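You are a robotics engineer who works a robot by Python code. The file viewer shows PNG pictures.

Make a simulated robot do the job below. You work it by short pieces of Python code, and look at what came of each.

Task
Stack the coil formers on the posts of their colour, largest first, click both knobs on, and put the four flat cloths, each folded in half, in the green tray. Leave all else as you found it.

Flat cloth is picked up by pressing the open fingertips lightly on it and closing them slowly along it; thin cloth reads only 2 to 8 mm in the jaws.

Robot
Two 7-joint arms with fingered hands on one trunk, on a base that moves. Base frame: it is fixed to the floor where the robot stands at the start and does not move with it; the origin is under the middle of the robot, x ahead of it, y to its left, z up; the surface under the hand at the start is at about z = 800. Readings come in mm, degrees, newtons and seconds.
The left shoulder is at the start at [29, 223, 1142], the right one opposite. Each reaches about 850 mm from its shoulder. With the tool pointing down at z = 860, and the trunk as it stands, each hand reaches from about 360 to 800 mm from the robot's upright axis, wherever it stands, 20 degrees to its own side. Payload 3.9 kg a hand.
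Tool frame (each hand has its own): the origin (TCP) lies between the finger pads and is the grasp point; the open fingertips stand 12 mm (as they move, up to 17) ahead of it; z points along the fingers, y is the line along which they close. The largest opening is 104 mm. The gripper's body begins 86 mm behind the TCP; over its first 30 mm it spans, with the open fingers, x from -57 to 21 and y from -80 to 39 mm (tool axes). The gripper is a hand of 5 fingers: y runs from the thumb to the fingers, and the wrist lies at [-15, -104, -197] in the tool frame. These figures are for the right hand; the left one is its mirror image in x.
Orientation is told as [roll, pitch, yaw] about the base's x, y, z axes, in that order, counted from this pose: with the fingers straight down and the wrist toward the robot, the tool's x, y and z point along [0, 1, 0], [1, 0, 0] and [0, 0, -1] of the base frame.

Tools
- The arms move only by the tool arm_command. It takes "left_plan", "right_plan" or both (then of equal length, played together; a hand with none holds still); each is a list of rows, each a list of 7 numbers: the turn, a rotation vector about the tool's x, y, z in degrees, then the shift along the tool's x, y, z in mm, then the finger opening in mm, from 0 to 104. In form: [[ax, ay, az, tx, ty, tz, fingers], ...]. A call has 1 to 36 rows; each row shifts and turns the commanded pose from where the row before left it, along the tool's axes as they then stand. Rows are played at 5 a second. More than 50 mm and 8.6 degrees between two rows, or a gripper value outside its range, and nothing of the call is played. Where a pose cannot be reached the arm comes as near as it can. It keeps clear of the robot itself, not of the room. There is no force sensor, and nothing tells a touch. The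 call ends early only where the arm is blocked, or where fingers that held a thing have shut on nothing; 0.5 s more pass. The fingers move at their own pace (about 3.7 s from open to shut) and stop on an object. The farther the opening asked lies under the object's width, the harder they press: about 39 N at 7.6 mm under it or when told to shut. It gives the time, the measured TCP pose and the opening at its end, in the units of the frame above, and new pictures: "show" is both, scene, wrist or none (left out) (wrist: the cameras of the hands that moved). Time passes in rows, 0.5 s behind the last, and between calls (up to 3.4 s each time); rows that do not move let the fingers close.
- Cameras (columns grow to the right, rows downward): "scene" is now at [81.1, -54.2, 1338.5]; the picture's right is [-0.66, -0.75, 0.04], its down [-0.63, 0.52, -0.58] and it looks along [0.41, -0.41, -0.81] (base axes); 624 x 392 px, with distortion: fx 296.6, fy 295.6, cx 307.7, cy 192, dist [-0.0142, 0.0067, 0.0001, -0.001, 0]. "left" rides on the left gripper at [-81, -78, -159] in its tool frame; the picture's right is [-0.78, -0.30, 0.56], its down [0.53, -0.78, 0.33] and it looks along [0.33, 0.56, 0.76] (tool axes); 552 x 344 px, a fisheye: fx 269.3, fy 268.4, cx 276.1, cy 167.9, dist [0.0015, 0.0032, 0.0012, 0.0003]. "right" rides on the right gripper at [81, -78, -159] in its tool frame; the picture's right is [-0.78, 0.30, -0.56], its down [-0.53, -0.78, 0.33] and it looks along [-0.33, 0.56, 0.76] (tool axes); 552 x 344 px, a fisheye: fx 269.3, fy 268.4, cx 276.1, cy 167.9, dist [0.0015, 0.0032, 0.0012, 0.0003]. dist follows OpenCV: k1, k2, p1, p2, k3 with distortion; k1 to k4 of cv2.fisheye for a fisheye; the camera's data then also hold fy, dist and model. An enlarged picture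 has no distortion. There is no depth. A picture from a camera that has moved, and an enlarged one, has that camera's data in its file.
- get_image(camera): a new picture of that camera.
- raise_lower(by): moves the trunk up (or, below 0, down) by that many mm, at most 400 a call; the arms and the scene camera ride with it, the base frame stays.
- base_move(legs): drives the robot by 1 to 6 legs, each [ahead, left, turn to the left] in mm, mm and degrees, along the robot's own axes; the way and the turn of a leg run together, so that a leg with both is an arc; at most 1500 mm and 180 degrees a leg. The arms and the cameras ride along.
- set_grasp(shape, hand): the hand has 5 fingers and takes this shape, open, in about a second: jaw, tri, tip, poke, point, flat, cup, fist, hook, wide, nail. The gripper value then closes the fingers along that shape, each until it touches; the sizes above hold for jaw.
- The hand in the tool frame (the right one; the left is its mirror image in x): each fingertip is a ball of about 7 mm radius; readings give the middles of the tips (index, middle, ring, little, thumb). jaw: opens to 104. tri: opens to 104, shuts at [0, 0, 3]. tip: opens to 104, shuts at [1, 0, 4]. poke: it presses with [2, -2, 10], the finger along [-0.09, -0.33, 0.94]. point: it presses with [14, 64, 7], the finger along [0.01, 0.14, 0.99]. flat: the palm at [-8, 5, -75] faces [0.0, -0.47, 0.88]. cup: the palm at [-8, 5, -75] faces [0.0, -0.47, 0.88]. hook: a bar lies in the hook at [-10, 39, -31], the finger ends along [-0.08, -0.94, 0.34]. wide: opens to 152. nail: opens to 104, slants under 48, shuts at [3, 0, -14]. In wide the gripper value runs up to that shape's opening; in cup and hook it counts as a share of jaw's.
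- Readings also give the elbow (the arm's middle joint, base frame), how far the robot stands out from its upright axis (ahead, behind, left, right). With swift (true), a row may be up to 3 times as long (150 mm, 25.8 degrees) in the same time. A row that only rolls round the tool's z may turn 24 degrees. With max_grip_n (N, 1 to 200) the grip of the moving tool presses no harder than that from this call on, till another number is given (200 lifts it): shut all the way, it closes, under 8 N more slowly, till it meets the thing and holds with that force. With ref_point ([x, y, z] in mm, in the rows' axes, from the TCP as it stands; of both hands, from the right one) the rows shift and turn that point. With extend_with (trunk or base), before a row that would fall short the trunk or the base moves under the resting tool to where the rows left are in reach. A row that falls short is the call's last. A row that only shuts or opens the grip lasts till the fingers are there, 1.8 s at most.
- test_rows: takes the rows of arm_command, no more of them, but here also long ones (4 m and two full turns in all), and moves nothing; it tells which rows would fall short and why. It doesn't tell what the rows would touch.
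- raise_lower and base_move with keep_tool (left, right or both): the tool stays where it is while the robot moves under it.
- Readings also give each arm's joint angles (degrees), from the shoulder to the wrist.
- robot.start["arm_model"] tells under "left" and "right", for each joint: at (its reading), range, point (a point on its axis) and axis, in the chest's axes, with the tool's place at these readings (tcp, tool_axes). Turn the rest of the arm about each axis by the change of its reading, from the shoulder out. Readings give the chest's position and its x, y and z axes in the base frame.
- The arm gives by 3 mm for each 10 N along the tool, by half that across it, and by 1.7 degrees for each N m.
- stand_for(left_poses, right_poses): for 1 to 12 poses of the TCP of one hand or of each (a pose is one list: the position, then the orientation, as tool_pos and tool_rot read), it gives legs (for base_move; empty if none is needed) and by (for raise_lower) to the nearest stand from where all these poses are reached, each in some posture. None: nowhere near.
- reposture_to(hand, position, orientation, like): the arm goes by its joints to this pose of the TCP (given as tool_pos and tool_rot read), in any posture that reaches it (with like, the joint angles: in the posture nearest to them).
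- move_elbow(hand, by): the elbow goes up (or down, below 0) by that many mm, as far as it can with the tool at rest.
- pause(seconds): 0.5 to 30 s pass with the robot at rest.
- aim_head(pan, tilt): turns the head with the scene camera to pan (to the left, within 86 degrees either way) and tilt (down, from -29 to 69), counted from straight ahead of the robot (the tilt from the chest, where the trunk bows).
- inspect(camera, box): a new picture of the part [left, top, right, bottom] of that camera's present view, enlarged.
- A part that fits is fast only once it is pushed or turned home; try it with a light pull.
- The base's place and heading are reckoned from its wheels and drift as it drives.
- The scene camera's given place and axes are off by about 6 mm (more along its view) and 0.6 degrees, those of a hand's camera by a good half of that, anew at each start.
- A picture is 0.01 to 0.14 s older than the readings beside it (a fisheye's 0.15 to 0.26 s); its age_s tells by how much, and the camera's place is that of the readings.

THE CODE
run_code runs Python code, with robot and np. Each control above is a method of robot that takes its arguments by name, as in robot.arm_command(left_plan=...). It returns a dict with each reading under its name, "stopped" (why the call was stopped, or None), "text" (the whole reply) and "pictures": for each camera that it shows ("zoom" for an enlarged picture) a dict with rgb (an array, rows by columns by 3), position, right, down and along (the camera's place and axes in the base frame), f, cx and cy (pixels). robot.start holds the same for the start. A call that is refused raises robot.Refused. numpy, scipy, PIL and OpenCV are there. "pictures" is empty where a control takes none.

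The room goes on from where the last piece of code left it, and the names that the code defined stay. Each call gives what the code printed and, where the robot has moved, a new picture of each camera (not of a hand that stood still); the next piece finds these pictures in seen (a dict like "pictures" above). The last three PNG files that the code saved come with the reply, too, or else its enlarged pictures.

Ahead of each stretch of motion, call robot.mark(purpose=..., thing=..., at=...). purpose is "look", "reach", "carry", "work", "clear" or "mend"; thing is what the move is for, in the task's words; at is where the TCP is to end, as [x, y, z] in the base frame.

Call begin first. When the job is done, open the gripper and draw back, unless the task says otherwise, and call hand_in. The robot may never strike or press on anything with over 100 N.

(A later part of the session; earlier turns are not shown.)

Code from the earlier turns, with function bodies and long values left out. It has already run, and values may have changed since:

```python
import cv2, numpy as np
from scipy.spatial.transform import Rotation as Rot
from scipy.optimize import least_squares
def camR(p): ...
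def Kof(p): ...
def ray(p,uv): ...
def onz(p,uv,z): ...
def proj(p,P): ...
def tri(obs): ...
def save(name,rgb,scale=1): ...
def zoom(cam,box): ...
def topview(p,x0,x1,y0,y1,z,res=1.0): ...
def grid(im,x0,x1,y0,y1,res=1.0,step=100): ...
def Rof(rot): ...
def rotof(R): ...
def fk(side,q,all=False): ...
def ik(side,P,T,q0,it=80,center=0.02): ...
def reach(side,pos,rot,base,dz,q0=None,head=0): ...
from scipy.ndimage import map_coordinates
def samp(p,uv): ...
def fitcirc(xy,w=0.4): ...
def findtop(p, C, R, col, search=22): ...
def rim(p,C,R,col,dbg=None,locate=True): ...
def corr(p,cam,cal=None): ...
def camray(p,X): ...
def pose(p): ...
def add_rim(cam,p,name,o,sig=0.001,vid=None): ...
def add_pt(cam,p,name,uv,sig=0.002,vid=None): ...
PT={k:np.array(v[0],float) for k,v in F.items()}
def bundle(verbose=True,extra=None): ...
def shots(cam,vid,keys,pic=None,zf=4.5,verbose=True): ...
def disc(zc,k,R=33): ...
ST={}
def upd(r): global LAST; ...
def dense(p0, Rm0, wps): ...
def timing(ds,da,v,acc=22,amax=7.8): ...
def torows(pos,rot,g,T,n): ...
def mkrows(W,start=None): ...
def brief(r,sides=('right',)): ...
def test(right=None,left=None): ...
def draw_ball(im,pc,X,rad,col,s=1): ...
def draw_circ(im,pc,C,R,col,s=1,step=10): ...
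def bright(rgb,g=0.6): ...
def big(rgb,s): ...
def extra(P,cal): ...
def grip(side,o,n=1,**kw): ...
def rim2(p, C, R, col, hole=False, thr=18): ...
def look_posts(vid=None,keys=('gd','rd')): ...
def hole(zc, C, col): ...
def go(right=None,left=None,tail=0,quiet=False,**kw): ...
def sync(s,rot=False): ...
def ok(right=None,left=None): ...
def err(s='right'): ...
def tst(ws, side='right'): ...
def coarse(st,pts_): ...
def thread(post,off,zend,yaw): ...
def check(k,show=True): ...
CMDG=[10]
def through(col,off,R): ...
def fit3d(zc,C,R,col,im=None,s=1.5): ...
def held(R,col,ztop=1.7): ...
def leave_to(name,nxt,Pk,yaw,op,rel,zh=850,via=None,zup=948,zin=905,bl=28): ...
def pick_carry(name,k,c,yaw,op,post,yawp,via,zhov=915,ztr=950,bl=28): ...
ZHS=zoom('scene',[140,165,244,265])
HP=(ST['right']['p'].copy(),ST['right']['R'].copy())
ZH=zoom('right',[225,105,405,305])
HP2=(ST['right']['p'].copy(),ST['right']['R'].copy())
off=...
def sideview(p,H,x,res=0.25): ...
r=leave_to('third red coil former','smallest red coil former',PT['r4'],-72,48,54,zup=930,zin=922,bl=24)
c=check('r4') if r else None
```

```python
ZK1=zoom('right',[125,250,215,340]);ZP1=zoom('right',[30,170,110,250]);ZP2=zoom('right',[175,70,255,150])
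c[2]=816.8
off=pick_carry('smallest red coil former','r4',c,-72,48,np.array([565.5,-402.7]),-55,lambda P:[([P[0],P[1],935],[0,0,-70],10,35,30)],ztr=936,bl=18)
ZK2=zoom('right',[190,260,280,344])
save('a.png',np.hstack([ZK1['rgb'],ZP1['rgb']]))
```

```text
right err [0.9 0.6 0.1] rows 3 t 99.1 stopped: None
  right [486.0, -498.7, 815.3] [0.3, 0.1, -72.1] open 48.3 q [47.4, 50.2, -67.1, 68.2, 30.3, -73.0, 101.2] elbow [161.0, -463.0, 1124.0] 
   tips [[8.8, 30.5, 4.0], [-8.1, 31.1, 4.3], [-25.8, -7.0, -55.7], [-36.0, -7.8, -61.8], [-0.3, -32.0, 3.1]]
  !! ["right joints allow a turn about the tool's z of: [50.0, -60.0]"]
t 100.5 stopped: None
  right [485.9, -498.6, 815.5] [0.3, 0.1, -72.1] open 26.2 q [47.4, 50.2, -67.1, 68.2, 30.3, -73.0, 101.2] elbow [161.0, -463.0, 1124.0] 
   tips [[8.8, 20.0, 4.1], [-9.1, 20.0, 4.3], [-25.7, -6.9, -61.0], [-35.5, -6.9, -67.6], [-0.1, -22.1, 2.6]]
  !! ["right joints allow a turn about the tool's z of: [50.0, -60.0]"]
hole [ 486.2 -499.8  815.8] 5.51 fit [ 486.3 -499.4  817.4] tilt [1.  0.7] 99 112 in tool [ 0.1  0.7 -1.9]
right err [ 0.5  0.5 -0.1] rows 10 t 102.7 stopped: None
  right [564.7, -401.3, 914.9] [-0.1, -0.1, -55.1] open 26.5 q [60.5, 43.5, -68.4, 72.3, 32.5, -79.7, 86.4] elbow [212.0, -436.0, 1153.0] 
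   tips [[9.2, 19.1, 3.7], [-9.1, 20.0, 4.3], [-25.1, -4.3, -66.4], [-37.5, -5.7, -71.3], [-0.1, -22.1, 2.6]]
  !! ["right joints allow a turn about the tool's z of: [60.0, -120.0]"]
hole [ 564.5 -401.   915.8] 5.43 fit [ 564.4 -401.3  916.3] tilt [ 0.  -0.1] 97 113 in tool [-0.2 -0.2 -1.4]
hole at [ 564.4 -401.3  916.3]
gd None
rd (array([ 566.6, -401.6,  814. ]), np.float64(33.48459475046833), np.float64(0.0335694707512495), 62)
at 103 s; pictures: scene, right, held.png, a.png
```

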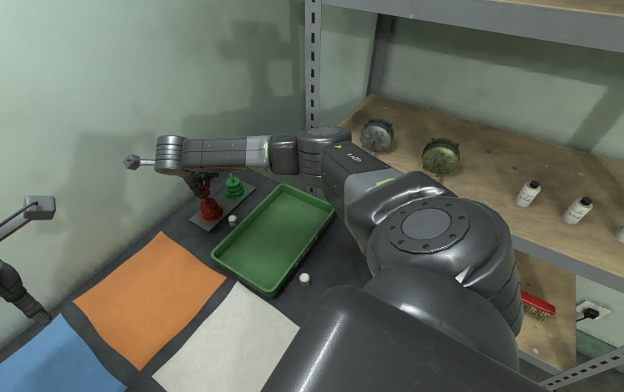

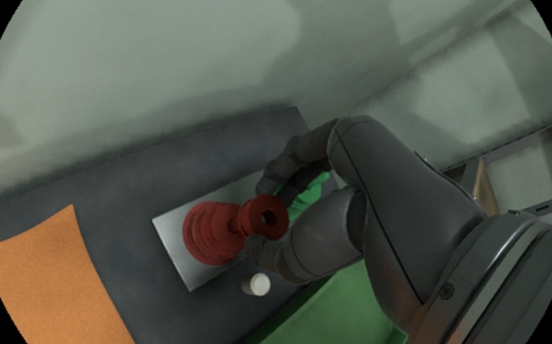

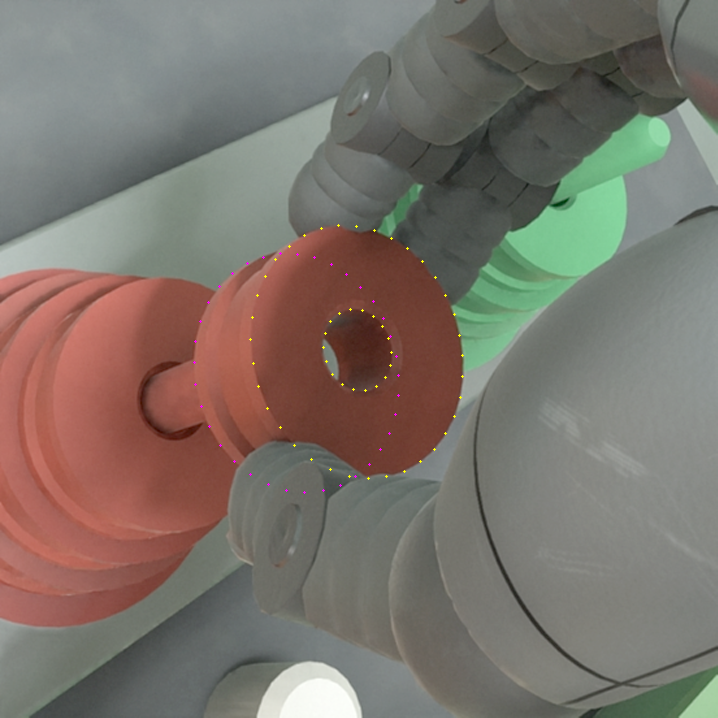

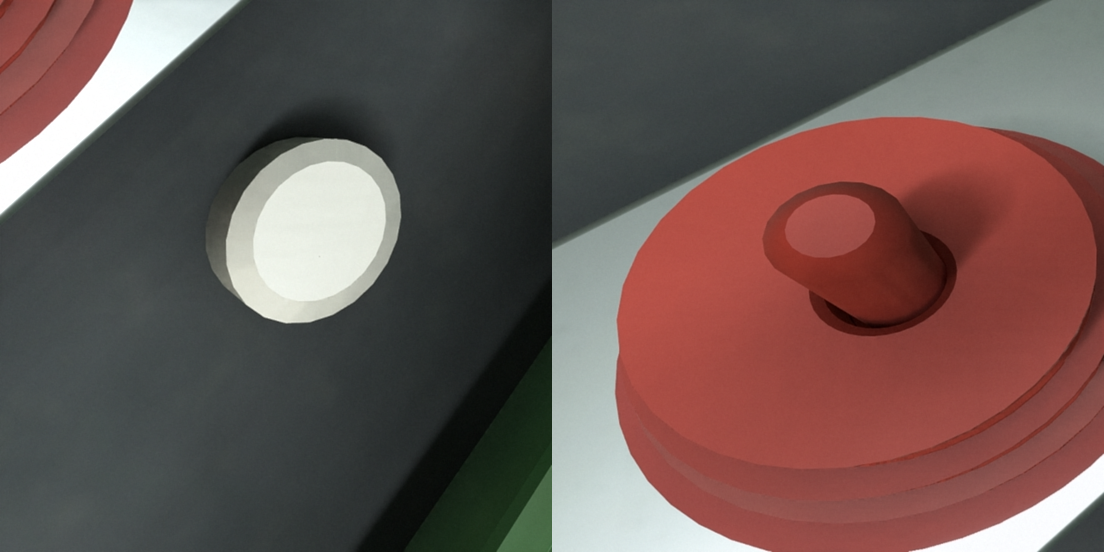

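```python
def thread(post,off,zend,yaw):
    e=err();o=(Rof([0,0,yaw])@off)[:2];T=post-o-e[:2]
    w=[([*T,910],[0,0,yaw],CMDG[0],7),([*T,zend-e[2]],[0,0,yaw],CMDG[0],8)]
    return go(right=w)
r=thread(np.array([565.7,-402.4]),off,876.5,-55)
v=through('r',off,17)
```

```text
right err [0.6 0.2 0. ] rows 6 t 104.4 stopped: None
  right [566.1, -402.8, 876.6] [0.0, -0.1, -55.1] open 26.5 q [57.5, 41.2, -68.8, 67.5, 30.4, -75.0, 87.3] elbow [212.9, -426.0, 1137.0] 
   tips [[9.2, 19.1, 3.7], [-9.1, 20.0, 4.3], [-25.1, -4.3, -66.4], [-37.5, -5.7, -71.3], [-0.1, -22.1, 2.6]]
  !! ["right joints allow a turn about the tool's z of: [50.0, -110.0]"]
rim (array([ 566. , -402.7,  878. ]), np.float64(16.946047613954015), np.float64(0.07170551310107953), 56) hole colour [75.9 32.1 25.9] err [0.6 0.2 0. ]
at 104 s; pictures: scene, right, thr.png
```

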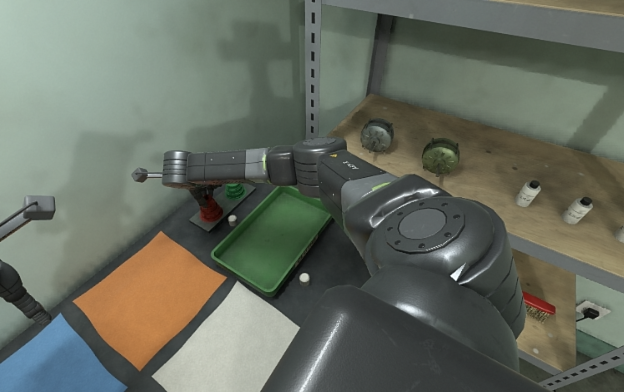

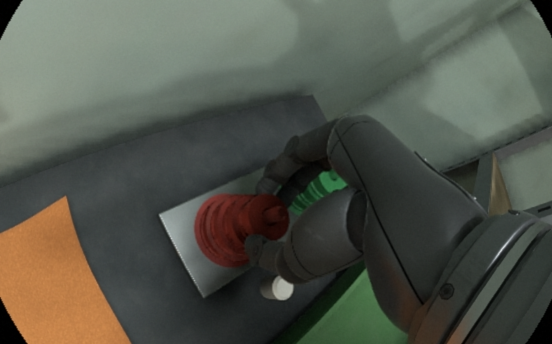

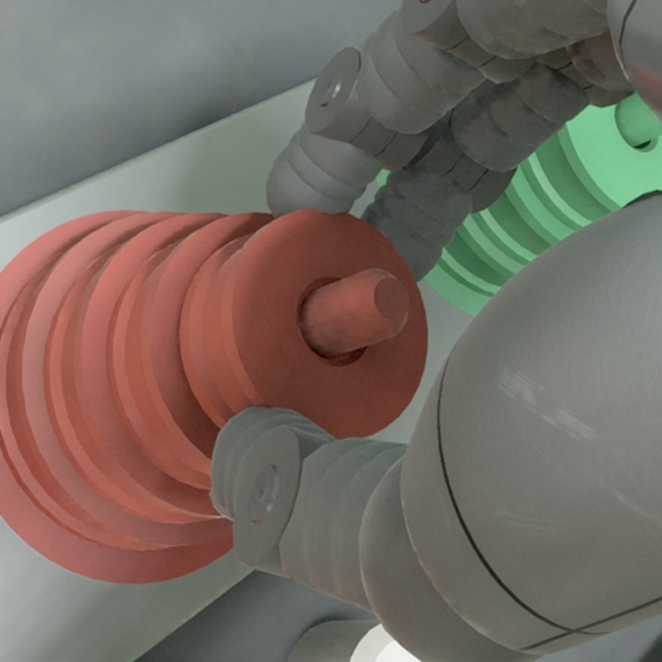

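```python
r=leave_to('smallest red coil former','smallest green coil former',PT['g4'],-68,48,48,zup=940,zin=895,bl=28,via=[([300,-510,930],[0,0,-64],48,48,60)])
c=check('g4') if r else None
```

```text
t 106.1 stopped: None
  right [566.0, -403.1, 876.8] [0.0, -0.1, -55.1] open 47.7 q [57.5, 41.3, -68.7, 67.5, 30.4, -75.0, 87.3] elbow [212.9, -426.0, 1137.0] 
   tips [[9.2, 30.6, 3.6], [-9.0, 30.8, 4.4], [-25.0, -8.2, -56.3], [-37.0, -8.2, -62.9], [-0.1, -32.3, 3.0]]
  !! ["right joints allow a turn about the tool's z of: [50.0, -110.0]"]
right err [ 1.   0.1 -0.5] rows 16 t 110.2 stopped: None
  right [126.2, -567.4, 849.5] [0.2, 0.0, -68.0] open 47.7 q [30.2, 104.0, -98.1, 121.5, 5.3, -51.9, 144.7] elbow [-42.0, -546.0, 1320.0] 
   tips [[9.2, 30.6, 3.6], [-9.0, 30.8, 4.4], [-24.8, -6.9, -54.9], [-35.8, -8.2, -62.9], [-0.1, -32.3, 3.0]]
  !! ["right joints allow a turn about the tool's z of: [80.0, -50.0]"]
g4 by size [ 126.7 -566.7  817.8] on plane [ 126.7 -566.7  817.9] n 58 d [ 1.5  0.8 -0.1]
at 110 s; pictures: scene, right, chk.png
```

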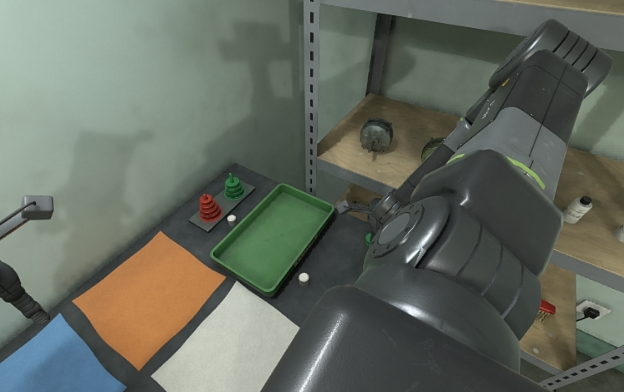

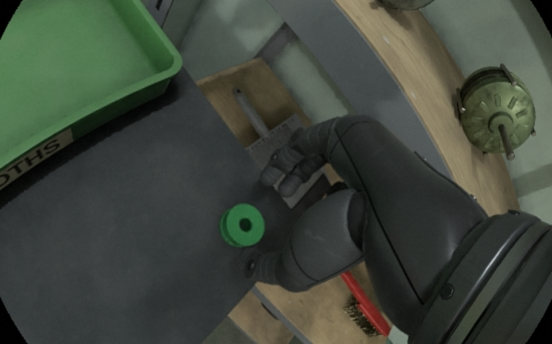

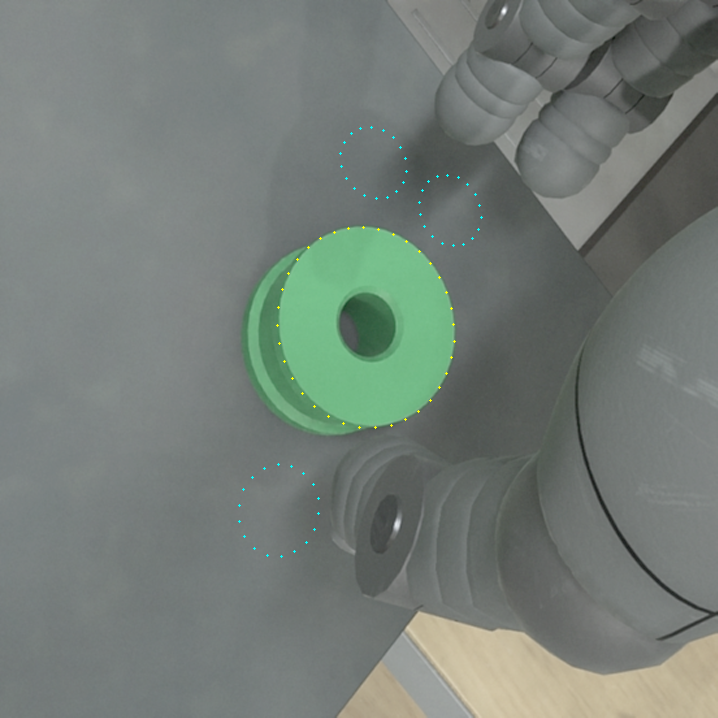

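```python
c[2]=817
off=pick_carry('smallest green coil former','g4',c,-68,48,np.array([565.0,-507.0]),-50,lambda P:[([P[0]+4,P[1]+1,895],[0,0,-68],10,35,35),([300,-545,935],[0,0,-62],10,48,60)],ztr=940,bl=22)
```

```text
right err [ 1.8  0.3 -0.7] rows 3 t 111.1 stopped: None
  right [127.4, -566.8, 815.0] [0.2, 0.0, -67.9] open 47.7 q [29.5, 98.0, -100.3, 116.4, 2.4, -52.6, 148.7] elbow [-25.0, -551.0, 1290.0] 
   tips [[9.2, 30.6, 3.6], [-9.0, 30.8, 4.4], [-24.8, -6.9, -54.9], [-35.8, -8.2, -62.9], [-0.1, -32.3, 3.0]]
  !! ["right joints allow a turn about the tool's z of: [80.0, -50.0]"]
t 112.5 stopped: None
  right [127.2, -566.9, 814.9] [0.2, 0.0, -67.9] open 27.3 q [29.4, 98.0, -100.3, 116.4, 2.4, -52.6, 148.7] elbow [-25.0, -551.0, 1290.0] 
   tips [[8.1, 18.2, 3.9], [-9.3, 21.7, 4.0], [-24.9, -7.0, -59.1], [-35.7, -7.1, -66.2], [0.5, -20.6, 3.5]]
  !! ["right joints allow a turn about the tool's z of: [80.0, -50.0]"]
hole [ 125. -568.  816.] 5.54 fit [ 125.2 -567.7  817.4] tilt [0.8 0.8] 101 110 in tool [-2.2 -0.1 -2.6]
right err [ 0.3  0.3 -0.3] rows 15 t 116.4 stopped: None
  right [566.3, -505.1, 914.7] [0.0, -0.1, -50.0] open 26.7 q [58.3, 49.7, -62.9, 62.6, 36.7, -65.8, 69.2] elbow [187.0, -462.0, 1160.0] 
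   tips [[8.9, 18.4, 4.7], [-9.2, 20.0, 4.2], [-24.8, -4.5, -64.5], [-36.0, -4.6, -70.1], [0.2, -21.9, 3.1]]
  !! ["right joints allow a turn about the tool's z of: [50.0, -80.0]"]
hole [ 563.6 -506.4  916.3] 5.52 fit [ 563.6 -506.6  916.9] tilt [-0.2  1.2] 78 96 in tool [-3.1 -0.7 -2.2]
hole at [ 563.5 -506.6  916.9]
gd (array([ 563.8, -506.8,  814. ]), np.float64(33.82590180239185), np.float64(0.028051613963008037), 62)
rd (array([ 564.5, -403.2,  814. ]), np.float64(33.746445256928666), np.float64(0.0296608195995951), 90)
at 116 s; pictures: scene, right, held.png
```

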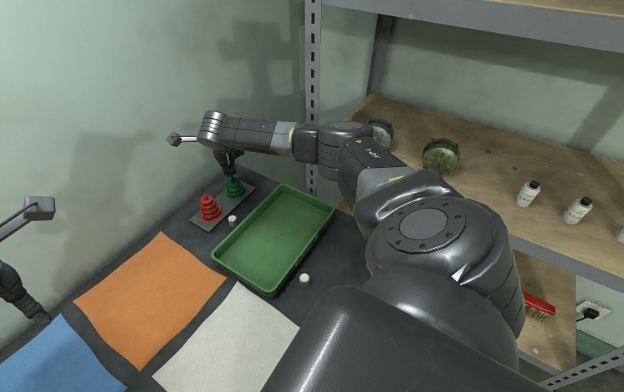

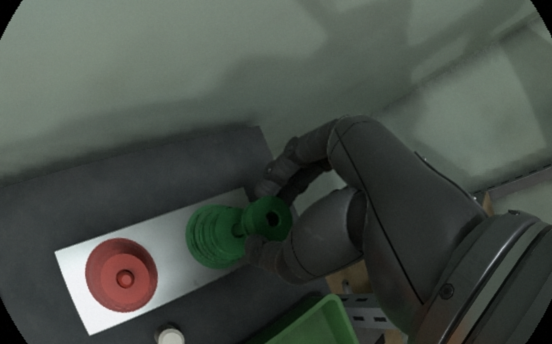

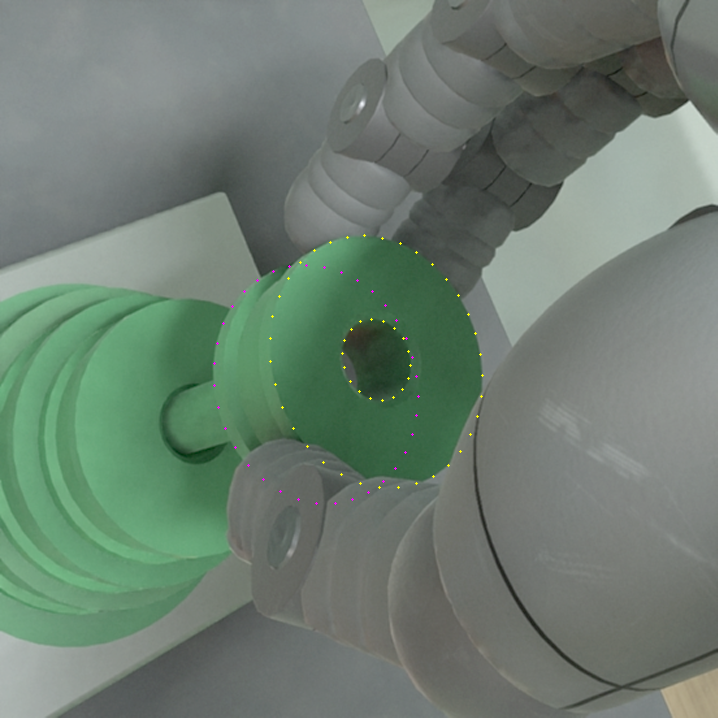

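```python
r=thread(np.array([563.9,-507.2]),off,876,-50)
v=through('g',off,17)
def knobtop(zc,C,R=8.0):
    C=np.array(C,float)
    # brightest blob near C
    g=np.arange(-22,22.1,0.5);X,Y=np.meshgrid(g,g);v=samp(zc,proj(zc,np.c_[X.ravel()+C[0],Y.ravel()+C[1],np.full(X.size,C[2])])).mean(1).reshape(X.shape)
    k=np.arange(-8,8.1,0.5);ker=(np.hypot(*np.meshgrid(k,k))<7.5).astype(float);sc=cv2.filter2D(np.nan_to_num(v),-1,ker,borderType=cv2.BORDER_CONSTANT)
    i,j=np.unravel_index(np.argmax(sc),sc.shape);C[:2]+=[g[j],g[i]]
    for it in range(3):
        E=[]
        for a in np.radians(np.arange(0,360,5)):
            u=np.array([np.cos(a),np.sin(a),0]);rs=np.arange(4,13,0.05);s=samp(zc,proj(zc,C+rs[:,None]*u)).mean(1)
            if np.isnan(s).any():continue
            ref=np.median(s[:25]);j=np.where(np.abs(s-ref)>0.035*ref+2)[0]
            if len(j):E.append(C[:2]+rs[j[0]]*u[:2])
        x,res=fitcirc(np.array(E),0.15);C[:2]=x[:2]
    return C,x[2],np.median(np.abs(res))
ZKs=zoom('scene',[180,165,284,235]);ZKn=zoom('scene',[255,245,359,310])
obs=[]
for z,cam in((ZK1,'right'),(ZK2,'right'),(ZKs,'scene')):
    zc=corr(z,cam);o=knobtop(zc,PT['knob_far']);print(o);obs.append((zc,proj(zc,o[0])))
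X,e=tri(obs);print(X,e)
print(knobtop(corr(ZKn,'scene'),[*PT['knob_near'][:2],X[2]]))
ims=[]
for z,cam in((ZK2,'right'),(ZKs,'scene')):
    zc=corr(z,cam);im=big(bright(z['rgb']),2);draw_circ(im,zc,X,8,(255,0,0),2);draw_circ(im,zc,X-[0,0,2.5],11,(255,255,0),2);draw_circ(im,zc,[X[0],X[1],801],11,(255,0,255),2)
    u=proj(zc,X)*2;u=u.astype(int);ims.append(cv2.getRectSubPix(im,(500,500),(float(u[0]),float(u[1]))))
save('a.png',np.hstack(ims))
```

```text
right err [ 0.8  0.4 -0.4] rows 6 t 118.0 stopped: None
  right [567.2, -505.6, 875.9] [0.0, 0.0, -50.0] open 26.7 q [55.6, 46.8, -63.0, 57.3, 34.9, -60.9, 69.8] elbow [191.0, -450.0, 1144.0] 
   tips [[8.9, 18.4, 4.7], [-9.2, 20.0, 4.2], [-24.8, -4.5, -64.5], [-36.0, -4.6, -70.1], [0.2, -21.9, 3.1]]
  !! ["right joints allow a turn about the tool's z of: [40.0, -70.0]"]
rim (array([ 565.3, -507.8,  878.1]), np.float64(16.41636689504267), np.float64(0.20586397374824195), 57) hole colour [24.2 54.2 30.7] err [ 0.8  0.4 -0.4]
(array([ 494.5, -416.2,  825.3]), np.float64(8.939541822393965), np.float64(0.03887170114539007))
(array([ 496.2, -415.5,  825.3]), np.float64(8.837744460316138), np.float64(0.03771059349616657))
(array([ 494.5, -416.8,  825.3]), np.float64(8.84730197693379), np.float64(0.11710855927020347))
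[ 495.  -416.5  824.4] [0.709916865140847, 0.8972724925312315, 0.687248238499316]
(array([ 218. , -370.1,  824.4]), np.float64(8.865855033559386), np.float64(0.03554150669001199))
at 118 s; pictures: scene, right, thr.png, a.png
```

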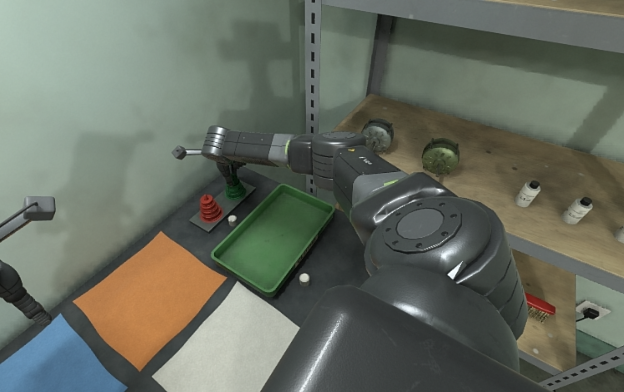

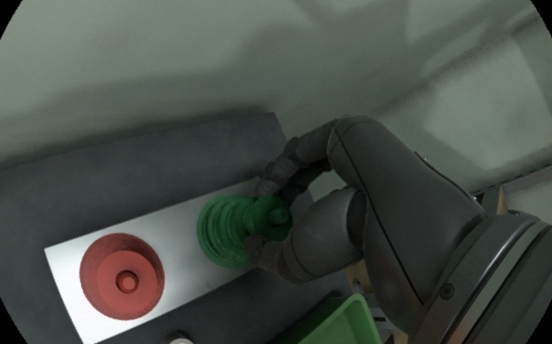

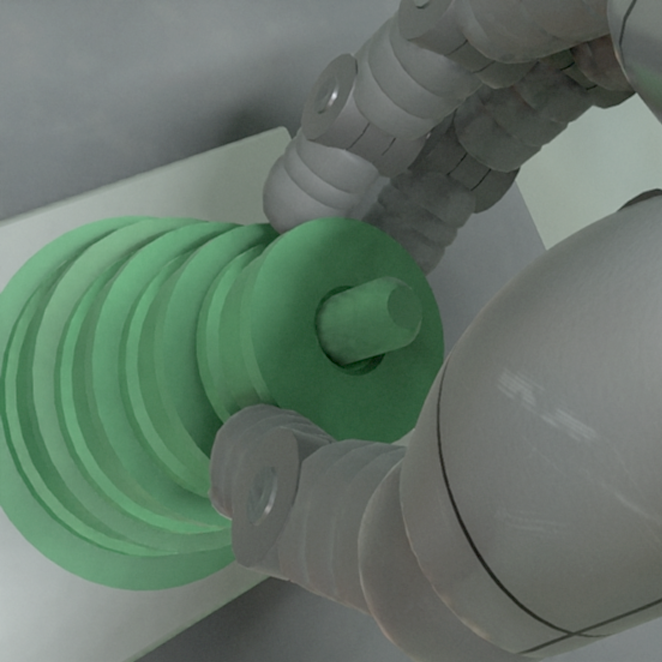

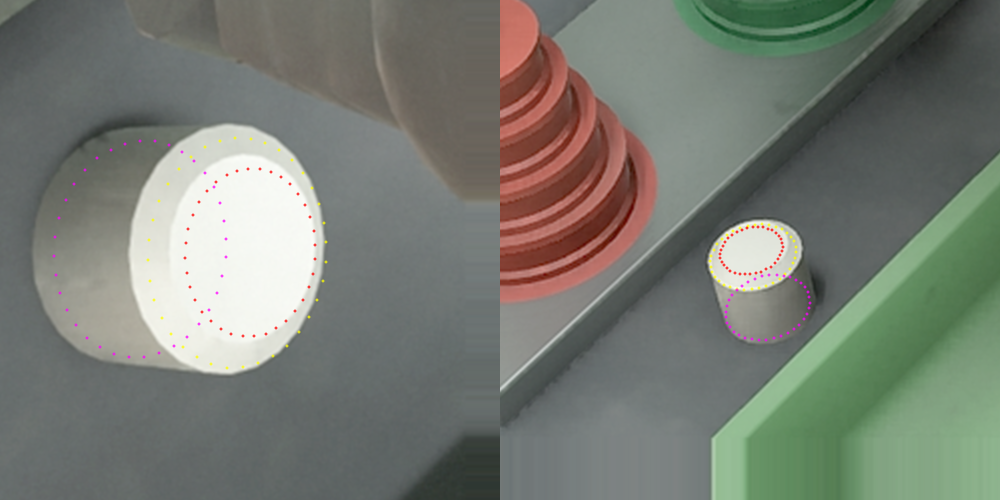

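```python
PT['knob_far']=np.array([495,-416.5,824.5]);PT['knob_near']=np.array([218,-370.1,824.5])
r=leave_to('smallest green coil former','knob',PT['knob_far'],-55,42,46,zup=925,zin=915,bl=20,zh=856)
def checkknob(k):
    p=robot.get_image(camera='right')['pictures']['right'];uv=proj(corr(p,'right'),PT[k]);hw=55
    z=zoom('right',[uv[0]-hw,max(uv[1]-hw,0),uv[0]+hw,min(uv[1]+hw,344)]);zc=corr(z,'right')
    o=knobtop(zc,PT[k]);print(o,'d',o[0]-PT[k])
    im=big(bright(z['rgb']),1.3);draw_circ(im,zc,o[0],9,(255,0,0),1.3);draw_circ(im,zc,o[0]-[0,0,3],12,(255,255,0),1.3);draw_circ(im,zc,o[0]-[0,0,24],12,(255,0,255),1.3)
    for i in(0,1,4):
        T=ST['right']['p']+ST['right']['R']@ST['right']['tips'][i];draw_circ(im,zc,[T[0],T[1],816],7,(0,255,255),1.3,20)
    save('chk.png',im);return o[0]
c=checkknob('knob_far')
ZP3=zoom('right',[60,120,260,270]);save('a.png',bright(ZP3['rgb'],.8),1.4)
```

```text
t 119.8 stopped: None
  right [566.9, -506.2, 876.0] [0.0, 0.0, -50.0] open 45.4 q [55.5, 46.8, -63.0, 57.2, 35.0, -60.9, 69.8] elbow [191.0, -450.0, 1144.0] 
   tips [[9.0, 29.8, 3.4], [-9.4, 29.4, 4.2], [-24.8, -7.5, -56.3], [-36.8, -8.1, -62.2], [-0.3, -31.1, 2.4]]
  !! ["right joints allow a turn about the tool's z of: [40.0, -70.0]"]
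right err [ 0.   0.4 -0.5] rows 9 t 122.0 stopped: None
  right [495.0, -416.1, 855.5] [0.2, 0.1, -54.9] open 42.0 q [48.5, 51.8, -67.3, 84.3, 28.3, -76.2, 94.5] elbow [159.0, -469.0, 1132.0] 
   tips [[8.6, 28.5, 4.6], [-9.2, 27.7, 3.8], [-25.1, -6.3, -54.6], [-36.8, -8.1, -62.2], [0.3, -30.1, 3.1]]
  !! ["right joints allow a turn about the tool's z of: [90.0, -60.0]"]
(array([ 494.6, -415.2,  824.5]), np.float64(7.064991667266926), np.float64(0.39813062140416466)) d [-0.4  1.3  0. ]
at 122 s; pictures: scene, right, chk.png, a.png
```

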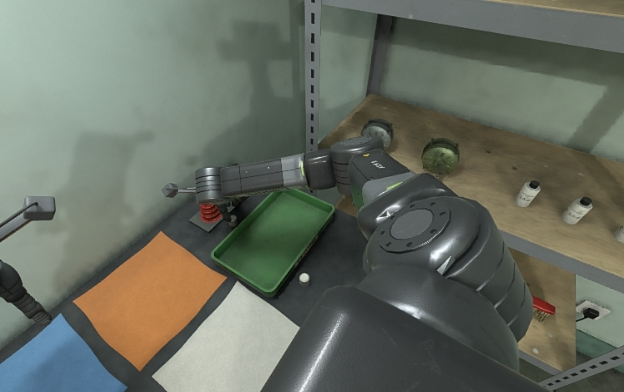

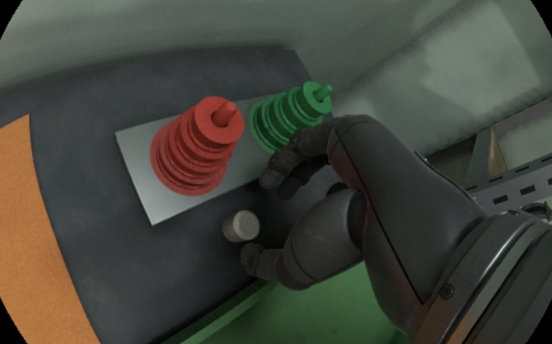

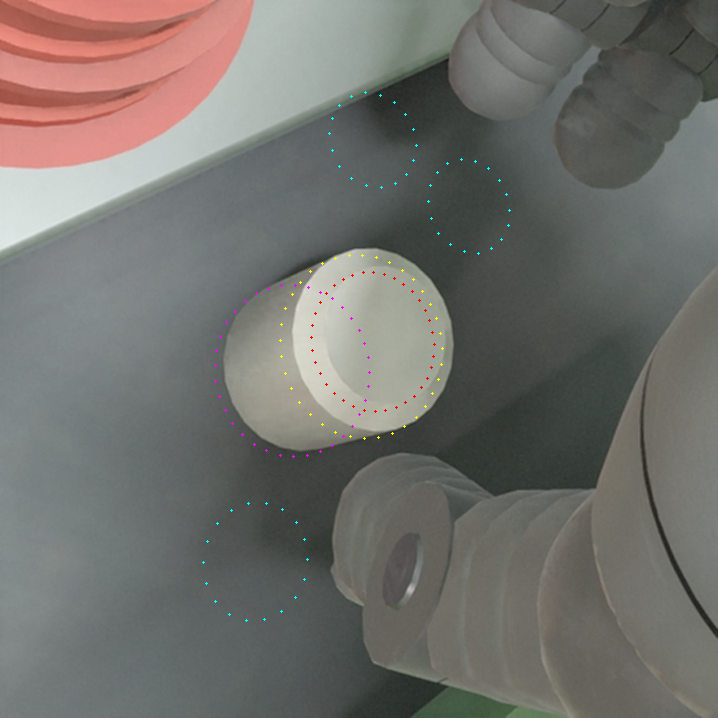

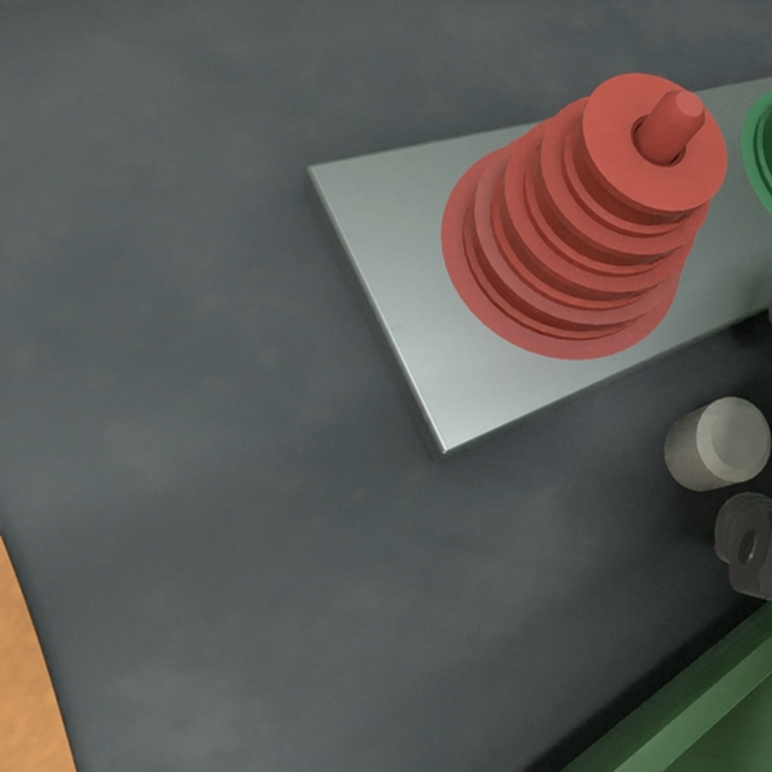

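```python
def fitmodel(zc,C,circles,wins=(2.0,1.0,0.6),im=None,s=1.3,tiltw=3,gmin=0.5):
    # circles: (radius, dz, mode) mode: 0 all, 1 only side facing camera
    C=np.array(C,float);t=np.zeros(2)
    def circ(C,t,rad,dz,a):
        Rm=Rot.from_rotvec([t[0],t[1],0]).as_matrix();return C+np.c_[rad*np.cos(a),rad*np.sin(a),np.full(len(a),dz)]@Rm.T
    v0=zc['position']-C;a0=np.arctan2(v0[1],v0[0])
    for win in wins:
        E=[]
        for rad,dz,mode in circles:
            for a in (a0+np.radians(np.arange(-80,81,4)) if mode==1 else np.radians(np.arange(0,360,5))):
                ds=np.arange(-win-.3,win+.3,0.05);uv=np.array([proj(zc,circ(C,t,rad+d,dz,np.array([a]))[0]) for d in(ds[0],ds[-1])])
                uvs=uv[0]+(uv[1]-uv[0])*np.linspace(0,1,len(ds))[:,None];v=samp(zc,uvs)
                if np.isnan(v).any():continue
                g=np.linalg.norm(cv2.GaussianBlur(np.gradient(v,axis=0),(1,5),0),axis=1);j=np.argmax(g)
                if g[j]>gmin and 2<j<len(ds)-3:E.append((rad,dz,ray(zc,uvs[j])[0]))
        D=np.array([e[2] for e in E]);rad=np.array([e[0] for e in E]);dz=np.array([e[1] for e in E])
        def f(x):
            n=Rot.from_rotvec([x[3],x[4],0]).as_matrix()[:,2];Cc=x[:3]+dz[:,None]*n
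            k=((Cc-zc['position'])@n)/(D@n);X=zc['position']+D*k[:,None]
            return np.r_[np.linalg.norm(X-Cc,axis=1)-rad,x[3:]*tiltw]
        so=least_squares(f,np.r_[C,t],loss='cauchy',f_scale=0.12);C=so.x[:3];t=so.x[3:]
    if im is not None:
        for rad,dz,mode in circles:
            for q in proj(zc,circ(C,t,rad,dz,np.radians(np.arange(0,360,12)))):cv2.circle(im,tuple(int(round((v+.5)*s-.5)) for v in q),1,(255,0,0),-1)
    return C,t,int((np.abs(so.fun)<0.2).sum()),len(E)
KN=[(9,0,0),(12,-3,0),(12,-24,1)]
def knobfit(C,name='chk.png',hw=45,**kw):
    p=robot.get_image(camera='right')['pictures']['right'];uv=proj(corr(p,'right'),np.array(C)-[0,0,10])
    z=zoom('right',[uv[0]-hw,max(uv[1]-hw,0),uv[0]+hw,min(uv[1]+hw,344)]);zc=corr(z,'right');im=big(bright(z['rgb']),1.3)
    o=fitmodel(zc,C,KN,im=im,**kw);save(name,im);print('knob top',o[0],'tilt',np.degrees(o[1]),o[2:]);return o
o=knobfit(PT['knob_far']);c=o[0]
e=err()
robot.mark(purpose='reach',thing='knob',at=[c[0],c[1],820])
r=go(right=[([c[0]-e[0],c[1]-e[1],820.3],[0,0,-55],36,13)])
r=grip('right',0,max_grip_n=40)
o=knobfit(c,'held.png');koff=ST['right']['R'].T@(o[0]-ST['right']['p']);print(koff)
```

```text
knob top [ 494.6 -416.5  825.8] tilt [ 1.  -0.2] (174, 178)
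right err [ 0.2  0.7 -0.7] rows 4 t 123.2 stopped: None
  right [494.8, -416.2, 819.6] [0.2, 0.1, -54.9] open 35.7 q [45.9, 49.1, -67.8, 79.3, 25.8, -72.2, 95.6] elbow [160.0, -459.0, 1117.0] 
   tips [[8.3, 26.0, 4.3], [-8.9, 25.6, 3.6], [-23.5, -7.1, -55.6], [-36.8, -8.1, -62.2], [0.0, -25.4, 3.1]]
  !! ["right joints allow a turn about the tool's z of: [80.0, -60.0]"]
t 124.9 stopped: None
  right [494.7, -416.1, 820.3] [0.2, 0.1, -54.9] open 15.1 q [46.0, 49.1, -67.8, 79.4, 25.8, -72.2, 95.6] elbow [160.0, -459.0, 1117.0] 
   tips [[11.9, 13.9, 2.7], [-13.1, 13.8, 3.6], [-23.0, -7.7, -60.6], [-36.6, -7.6, -66.5], [4.4, -11.2, 0.7]]
  !! ["right joints allow a turn about the tool's z of: [80.0, -60.0]"]
knob top [ 496.3 -413.2  831.5] tilt [-5.   5.4] (63, 147)
[  3.   -1.5 -11.2]
at 125 s; pictures: scene, right, chk.png, held.png
```

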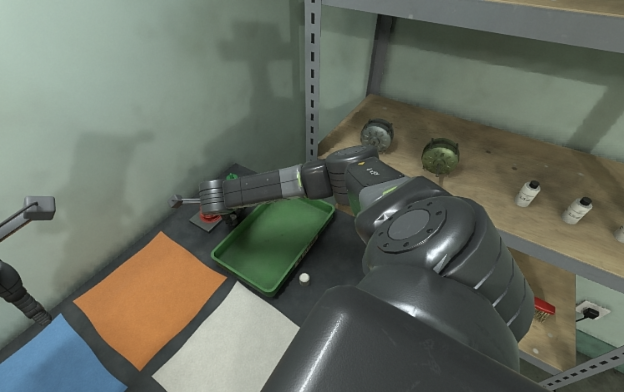

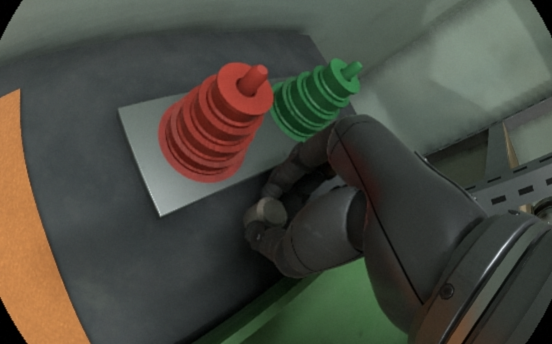

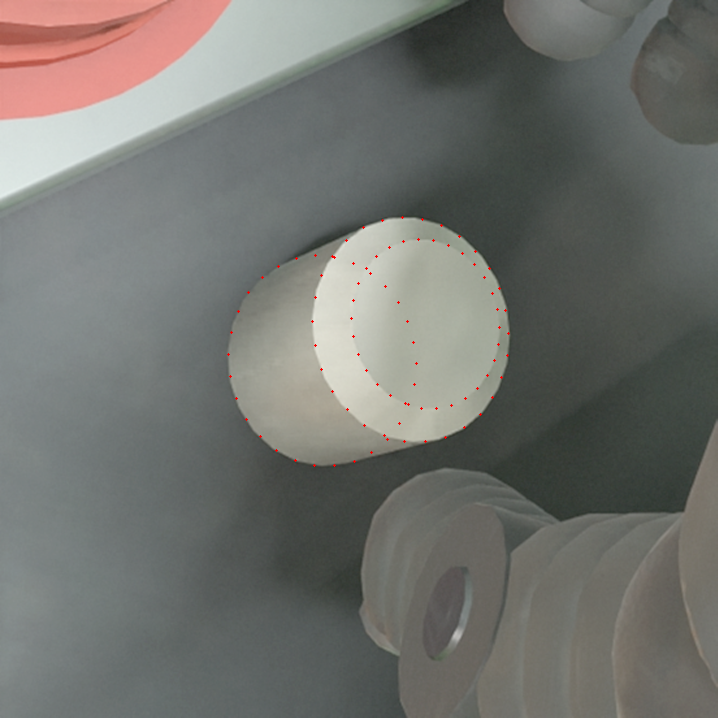

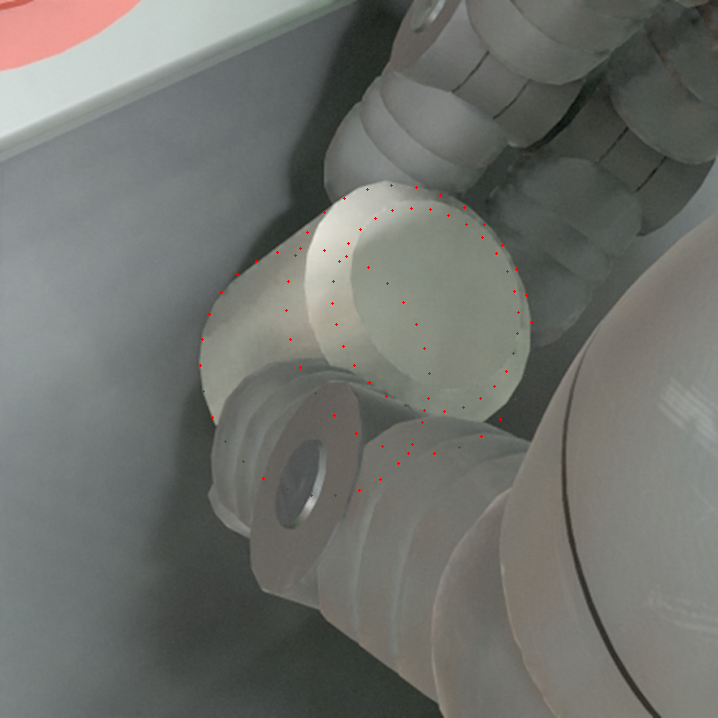

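```python
p=robot.get_image(camera='right')['pictures']['right'];uv=proj(corr(p,'right'),c-[0,0,10]);hw=45
z=zoom('right',[uv[0]-hw,uv[1]-hw,uv[0]+hw,uv[1]+hw]);zc=corr(z,'right')
def manual(zc,s,top,outer,bottom,C0):
    def res(x):
        n=Rot.from_rotvec([x[3],x[4],0]).as_matrix()[:,2];out=[]
        for pts_,rad,dz in((top,9,0),(outer,12,-3),(bottom,12,-24)):
            if not len(pts_):continue
            D=ray(zc,(np.array(pts_,float)+.5)/s-.5);Cc=x[:3]+dz*n;k=((Cc-zc['position'])@n)/(D@n);out.append(np.linalg.norm(zc['position']+D*k[:,None]-Cc,axis=1)-rad)
        return np.concatenate(out)
    so=least_squares(res,np.r_[C0,0,0]);return so.x,so.fun
x,f=manual(zc,1.3,[(351,275),(375,216),(420,200),(490,232),(524,305),(505,370),(460,388),(385,360)],[(305,275),(330,210),(385,181),(470,207),(530,320),(490,417),(330,360)],[(200,355),(213,300),(215,420)],c)
print(x[:3],np.degrees(x[3:]),f)
im=big(bright(z['rgb']),1.3);o=fitmodel(zc,c,KN,wins=(0.6,),im=None)
draw_circ(im,zc,c,9,(255,0,0),1.3);draw_circ(im,zc,c-[0,0,24],12,(255,0,255),1.3);save('a.png',im)
save('b.png',bright(zoom('scene',[200,185,260,235])['rgb']),1.3)
```

```text
[ 496.4 -417.7  827.9] [2.3 6.2] [ 0.1 -0.  -0.2  0.1  0.2  0.1 -0.2  0.2  0.1 -0.  -0.1  0.  -0.1 -0.2 -0.2 -0.   0.1  0. ]
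at 125 s; pictures: a.png, b.png
```

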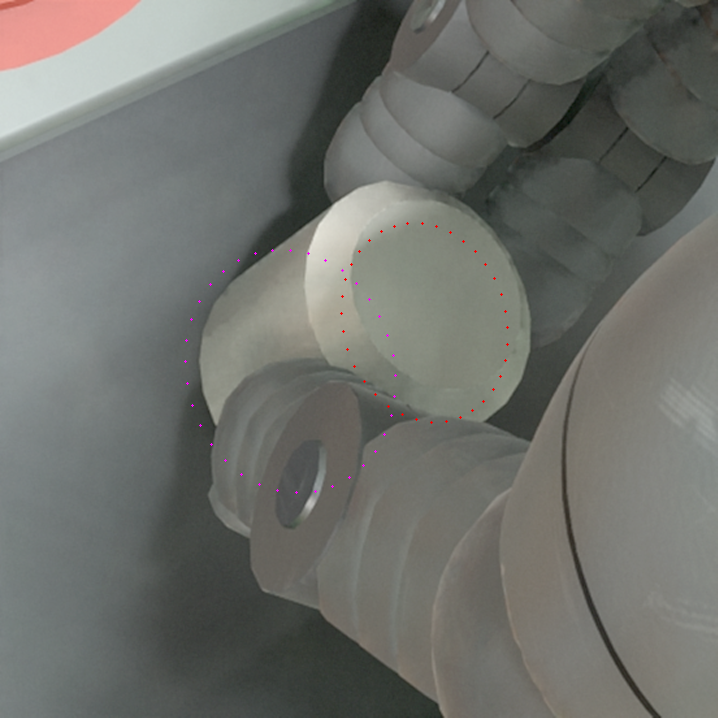

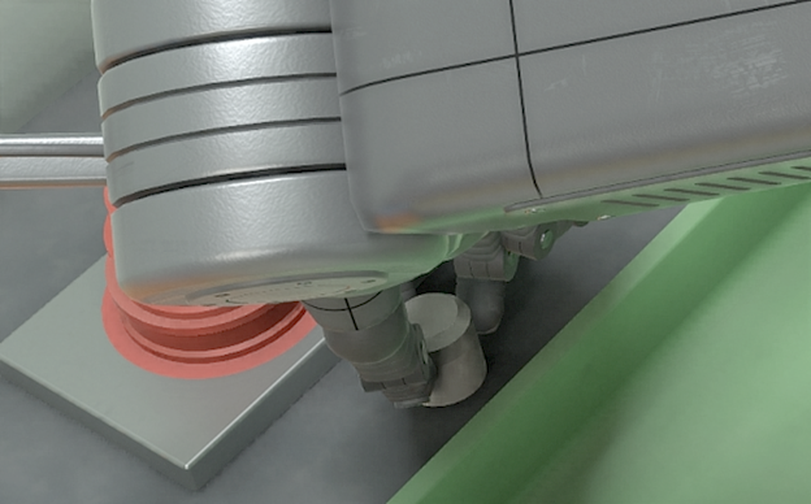

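```python
robot.mark(purpose='mend',thing='knob',at=list(ST['right']['p']))
r=grip('right',0,n=2,max_grip_n=15)
o=knobfit(np.array([495.5,-417,826.8]),'held.png',wins=(1.2,0.7,0.5),tiltw=1)
```

```text
t 125.9 stopped: None
  right [495.3, -416.7, 819.9] [0.2, 0.0, -54.9] open 17.8 q [46.0, 49.0, -67.8, 79.2, 25.8, -72.1, 95.6] elbow [160.0, -459.0, 1117.0] 
   tips [[9.6, 12.9, 3.2], [-10.0, 17.5, 3.7], [-25.1, -4.5, -65.4], [-37.2, -4.8, -70.1], [-1.5, -13.5, 2.3]]
  !! ["right joints allow a turn about the tool's z of: [80.0, -60.0]"]
knob top [ 496.2 -413.7  832. ] tilt [-3.1 -0.5] (56, 143)
at 126 s; pictures: scene, held.png
```

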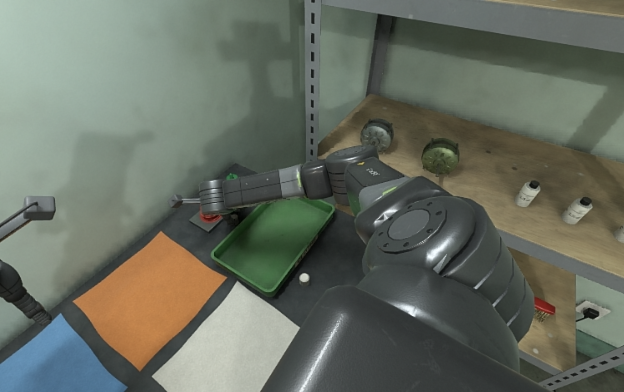

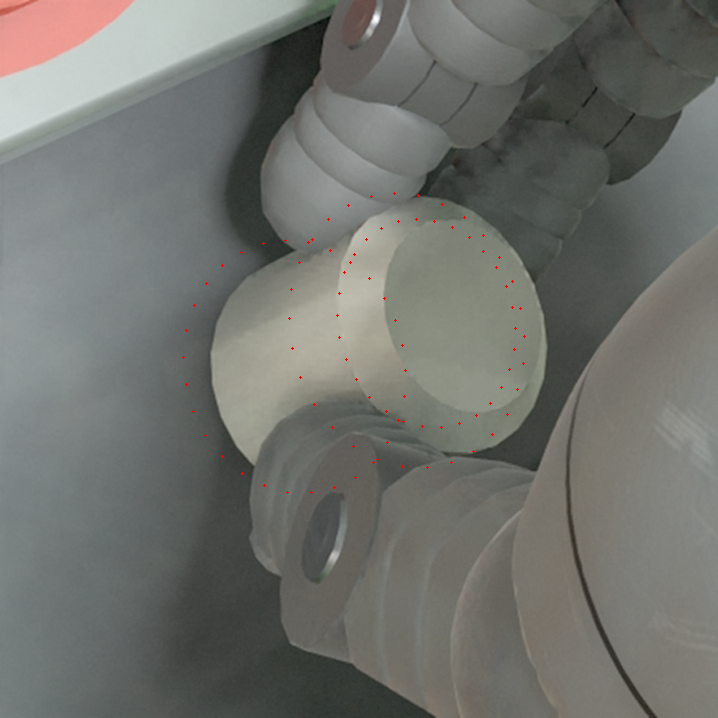

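```python
r=grip('right',35)
o=knobfit(np.array([495,-417,825.5]),'chk.png',wins=(2.5,1.5,0.7,0.5),tiltw=10)
```

```text
t 127.4 stopped: None
  right [495.1, -416.4, 819.5] [0.2, 0.1, -54.9] open 33.6 q [45.9, 49.0, -67.8, 79.2, 25.8, -72.1, 95.6] elbow [160.0, -459.0, 1117.0] 
   tips [[8.6, 23.8, 4.6], [-8.9, 24.9, 4.0], [-25.3, -6.8, -57.7], [-36.0, -9.5, -64.7], [-0.4, -25.4, 3.5]]
  !! ["right joints allow a turn about the tool's z of: [80.0, -60.0]"]
knob top [ 495.1 -410.6  835. ] tilt [-11.9   2. ] (82, 149)
at 127 s; pictures: scene, right, chk.png
```

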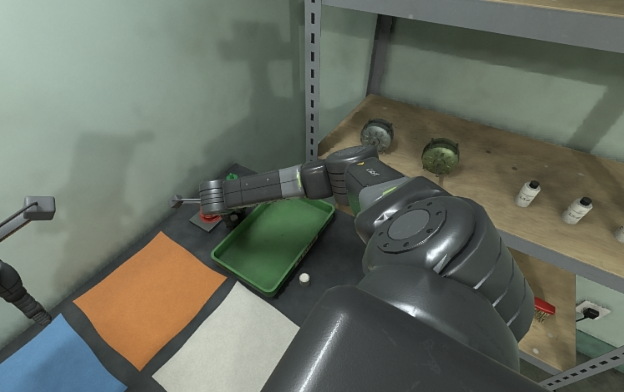

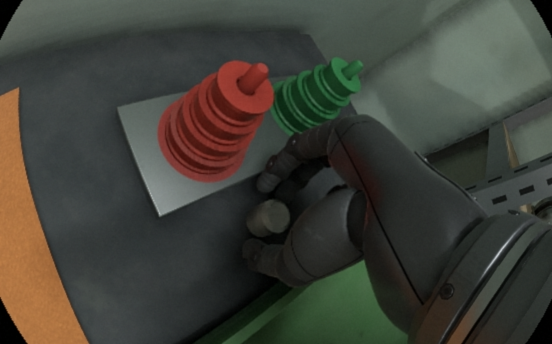

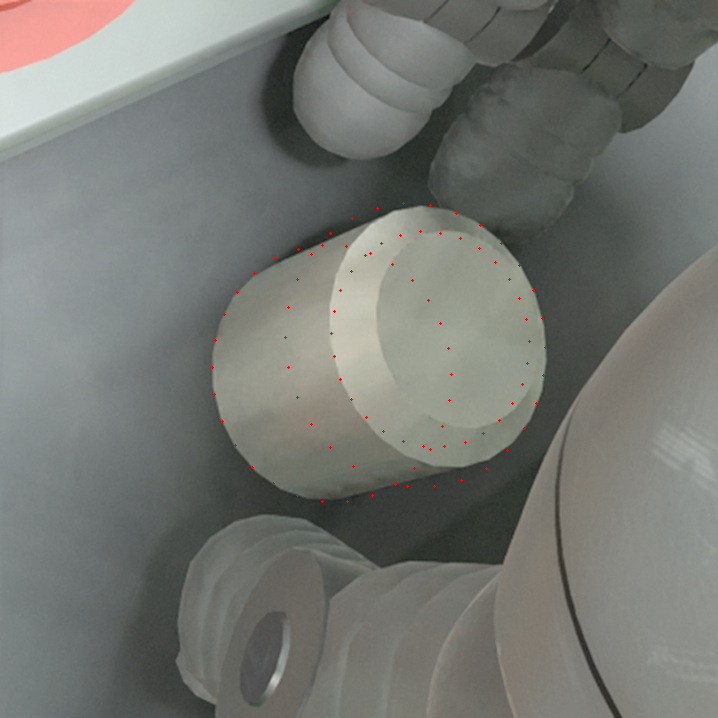

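```python
from scipy.optimize import differential_evolution, minimize
def knobfit(C,name='chk.png',hw=45,box=(5,5,3,10),pic=None,cam='right'):
    C=np.array(C,float)
    if pic is None:
        p=robot.get_image(camera=cam)['pictures'][cam];uv=proj(corr(p,cam),C-[0,0,10])
        z=zoom(cam,[uv[0]-hw,max(uv[1]-hw,0),uv[0]+hw,min(uv[1]+hw,p['rgb'].shape[0])])
    else:z=pic
    zc=corr(z,cam);g=np.log(np.asarray(z['rgb'],np.float32).mean(2)+8)
    Rc=camR(zc);o=zc['position']
    def pr(P):
        c=(P-o)@Rc.T;return np.c_[zc['f']*c[:,0]/c[:,2]+zc['cx'],zc['f']*c[:,1]/c[:,2]+zc['cy']]
    v0=o-C;a0=np.arctan2(v0[1],v0[0]);A=np.radians(np.arange(0,360,8));B=a0+np.radians(np.arange(-80,81,6))
    M=[];N=[]
    for rad,dz,an in((9,0,A),(12,-3,A),(12,-24,B)):
        u=np.c_[np.cos(an),np.sin(an),0*an];M.append(u*rad+[0,0,dz]);N.append(u)
    for sg in(-1,1):
        u=np.array([np.cos(a0+sg*np.radians(84)),np.sin(a0+sg*np.radians(84)),0]);zz=np.arange(-22,-4,2.);M.append(u*12+zz[:,None]*[0,0,1]);N.append(np.tile(u,(len(zz),1)))
    M=np.vstack(M);N=np.vstack(N)
    def mk(sig,d):
        gb=cv2.GaussianBlur(g,(0,0),sig)
        def sc(x):
            Rm=Rot.from_rotvec(np.radians([x[3],x[4],0])).as_matrix()
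            a=pr(x[:3]+(M+d*N)@Rm.T);b=pr(x[:3]+(M-d*N)@Rm.T)
            da=map_coordinates(gb,[a[:,1],a[:,0]],order=1,mode='nearest')-map_coordinates(gb,[b[:,1],b[:,0]],order=1,mode='nearest')
            return -np.sum(np.tanh(np.abs(da)/0.1))/len(M)
        return sc
    bd=[(C[0]-box[0],C[0]+box[0]),(C[1]-box[1],C[1]+box[1]),(C[2]-box[2],C[2]+box[2]),(-box[3],box[3]),(-box[3],box[3])]
    so=differential_evolution(mk(1.5,0.35),bd,popsize=25,maxiter=120,tol=1e-3,seed=1,polish=False)
    so=minimize(mk(1.0,0.2),so.x,method='Nelder-Mead',options=dict(xatol=.01,fatol=1e-5,initial_simplex=np.vstack([so.x,so.x+np.eye(5)*0.3])));x=so.x
    Rm=Rot.from_rotvec(np.radians([x[3],x[4],0])).as_matrix();im=big(bright(z['rgb']),1.3)
    for q in pr(x[:3]+M@Rm.T):cv2.circle(im,tuple(int(round((v+.5)*1.3-.5)) for v in q),1,(255,0,0),-1)
    save(name,im);print('knob top',x[:3],'tilt',x[3:],'bottom',x[:3]-24*Rm[:,2],'score %.2f'%-so.fun);return x[:3],Rm[:,2]
c,n=knobfit([495,-417,825.5],box=(5,5,2,3))
```

```text
knob top [ 493.5 -419.2  827.6] tilt [ 0.4 -0.2] bottom [ 493.6 -419.1  803.6] score 0.91
at 127 s; pictures: chk.png
```

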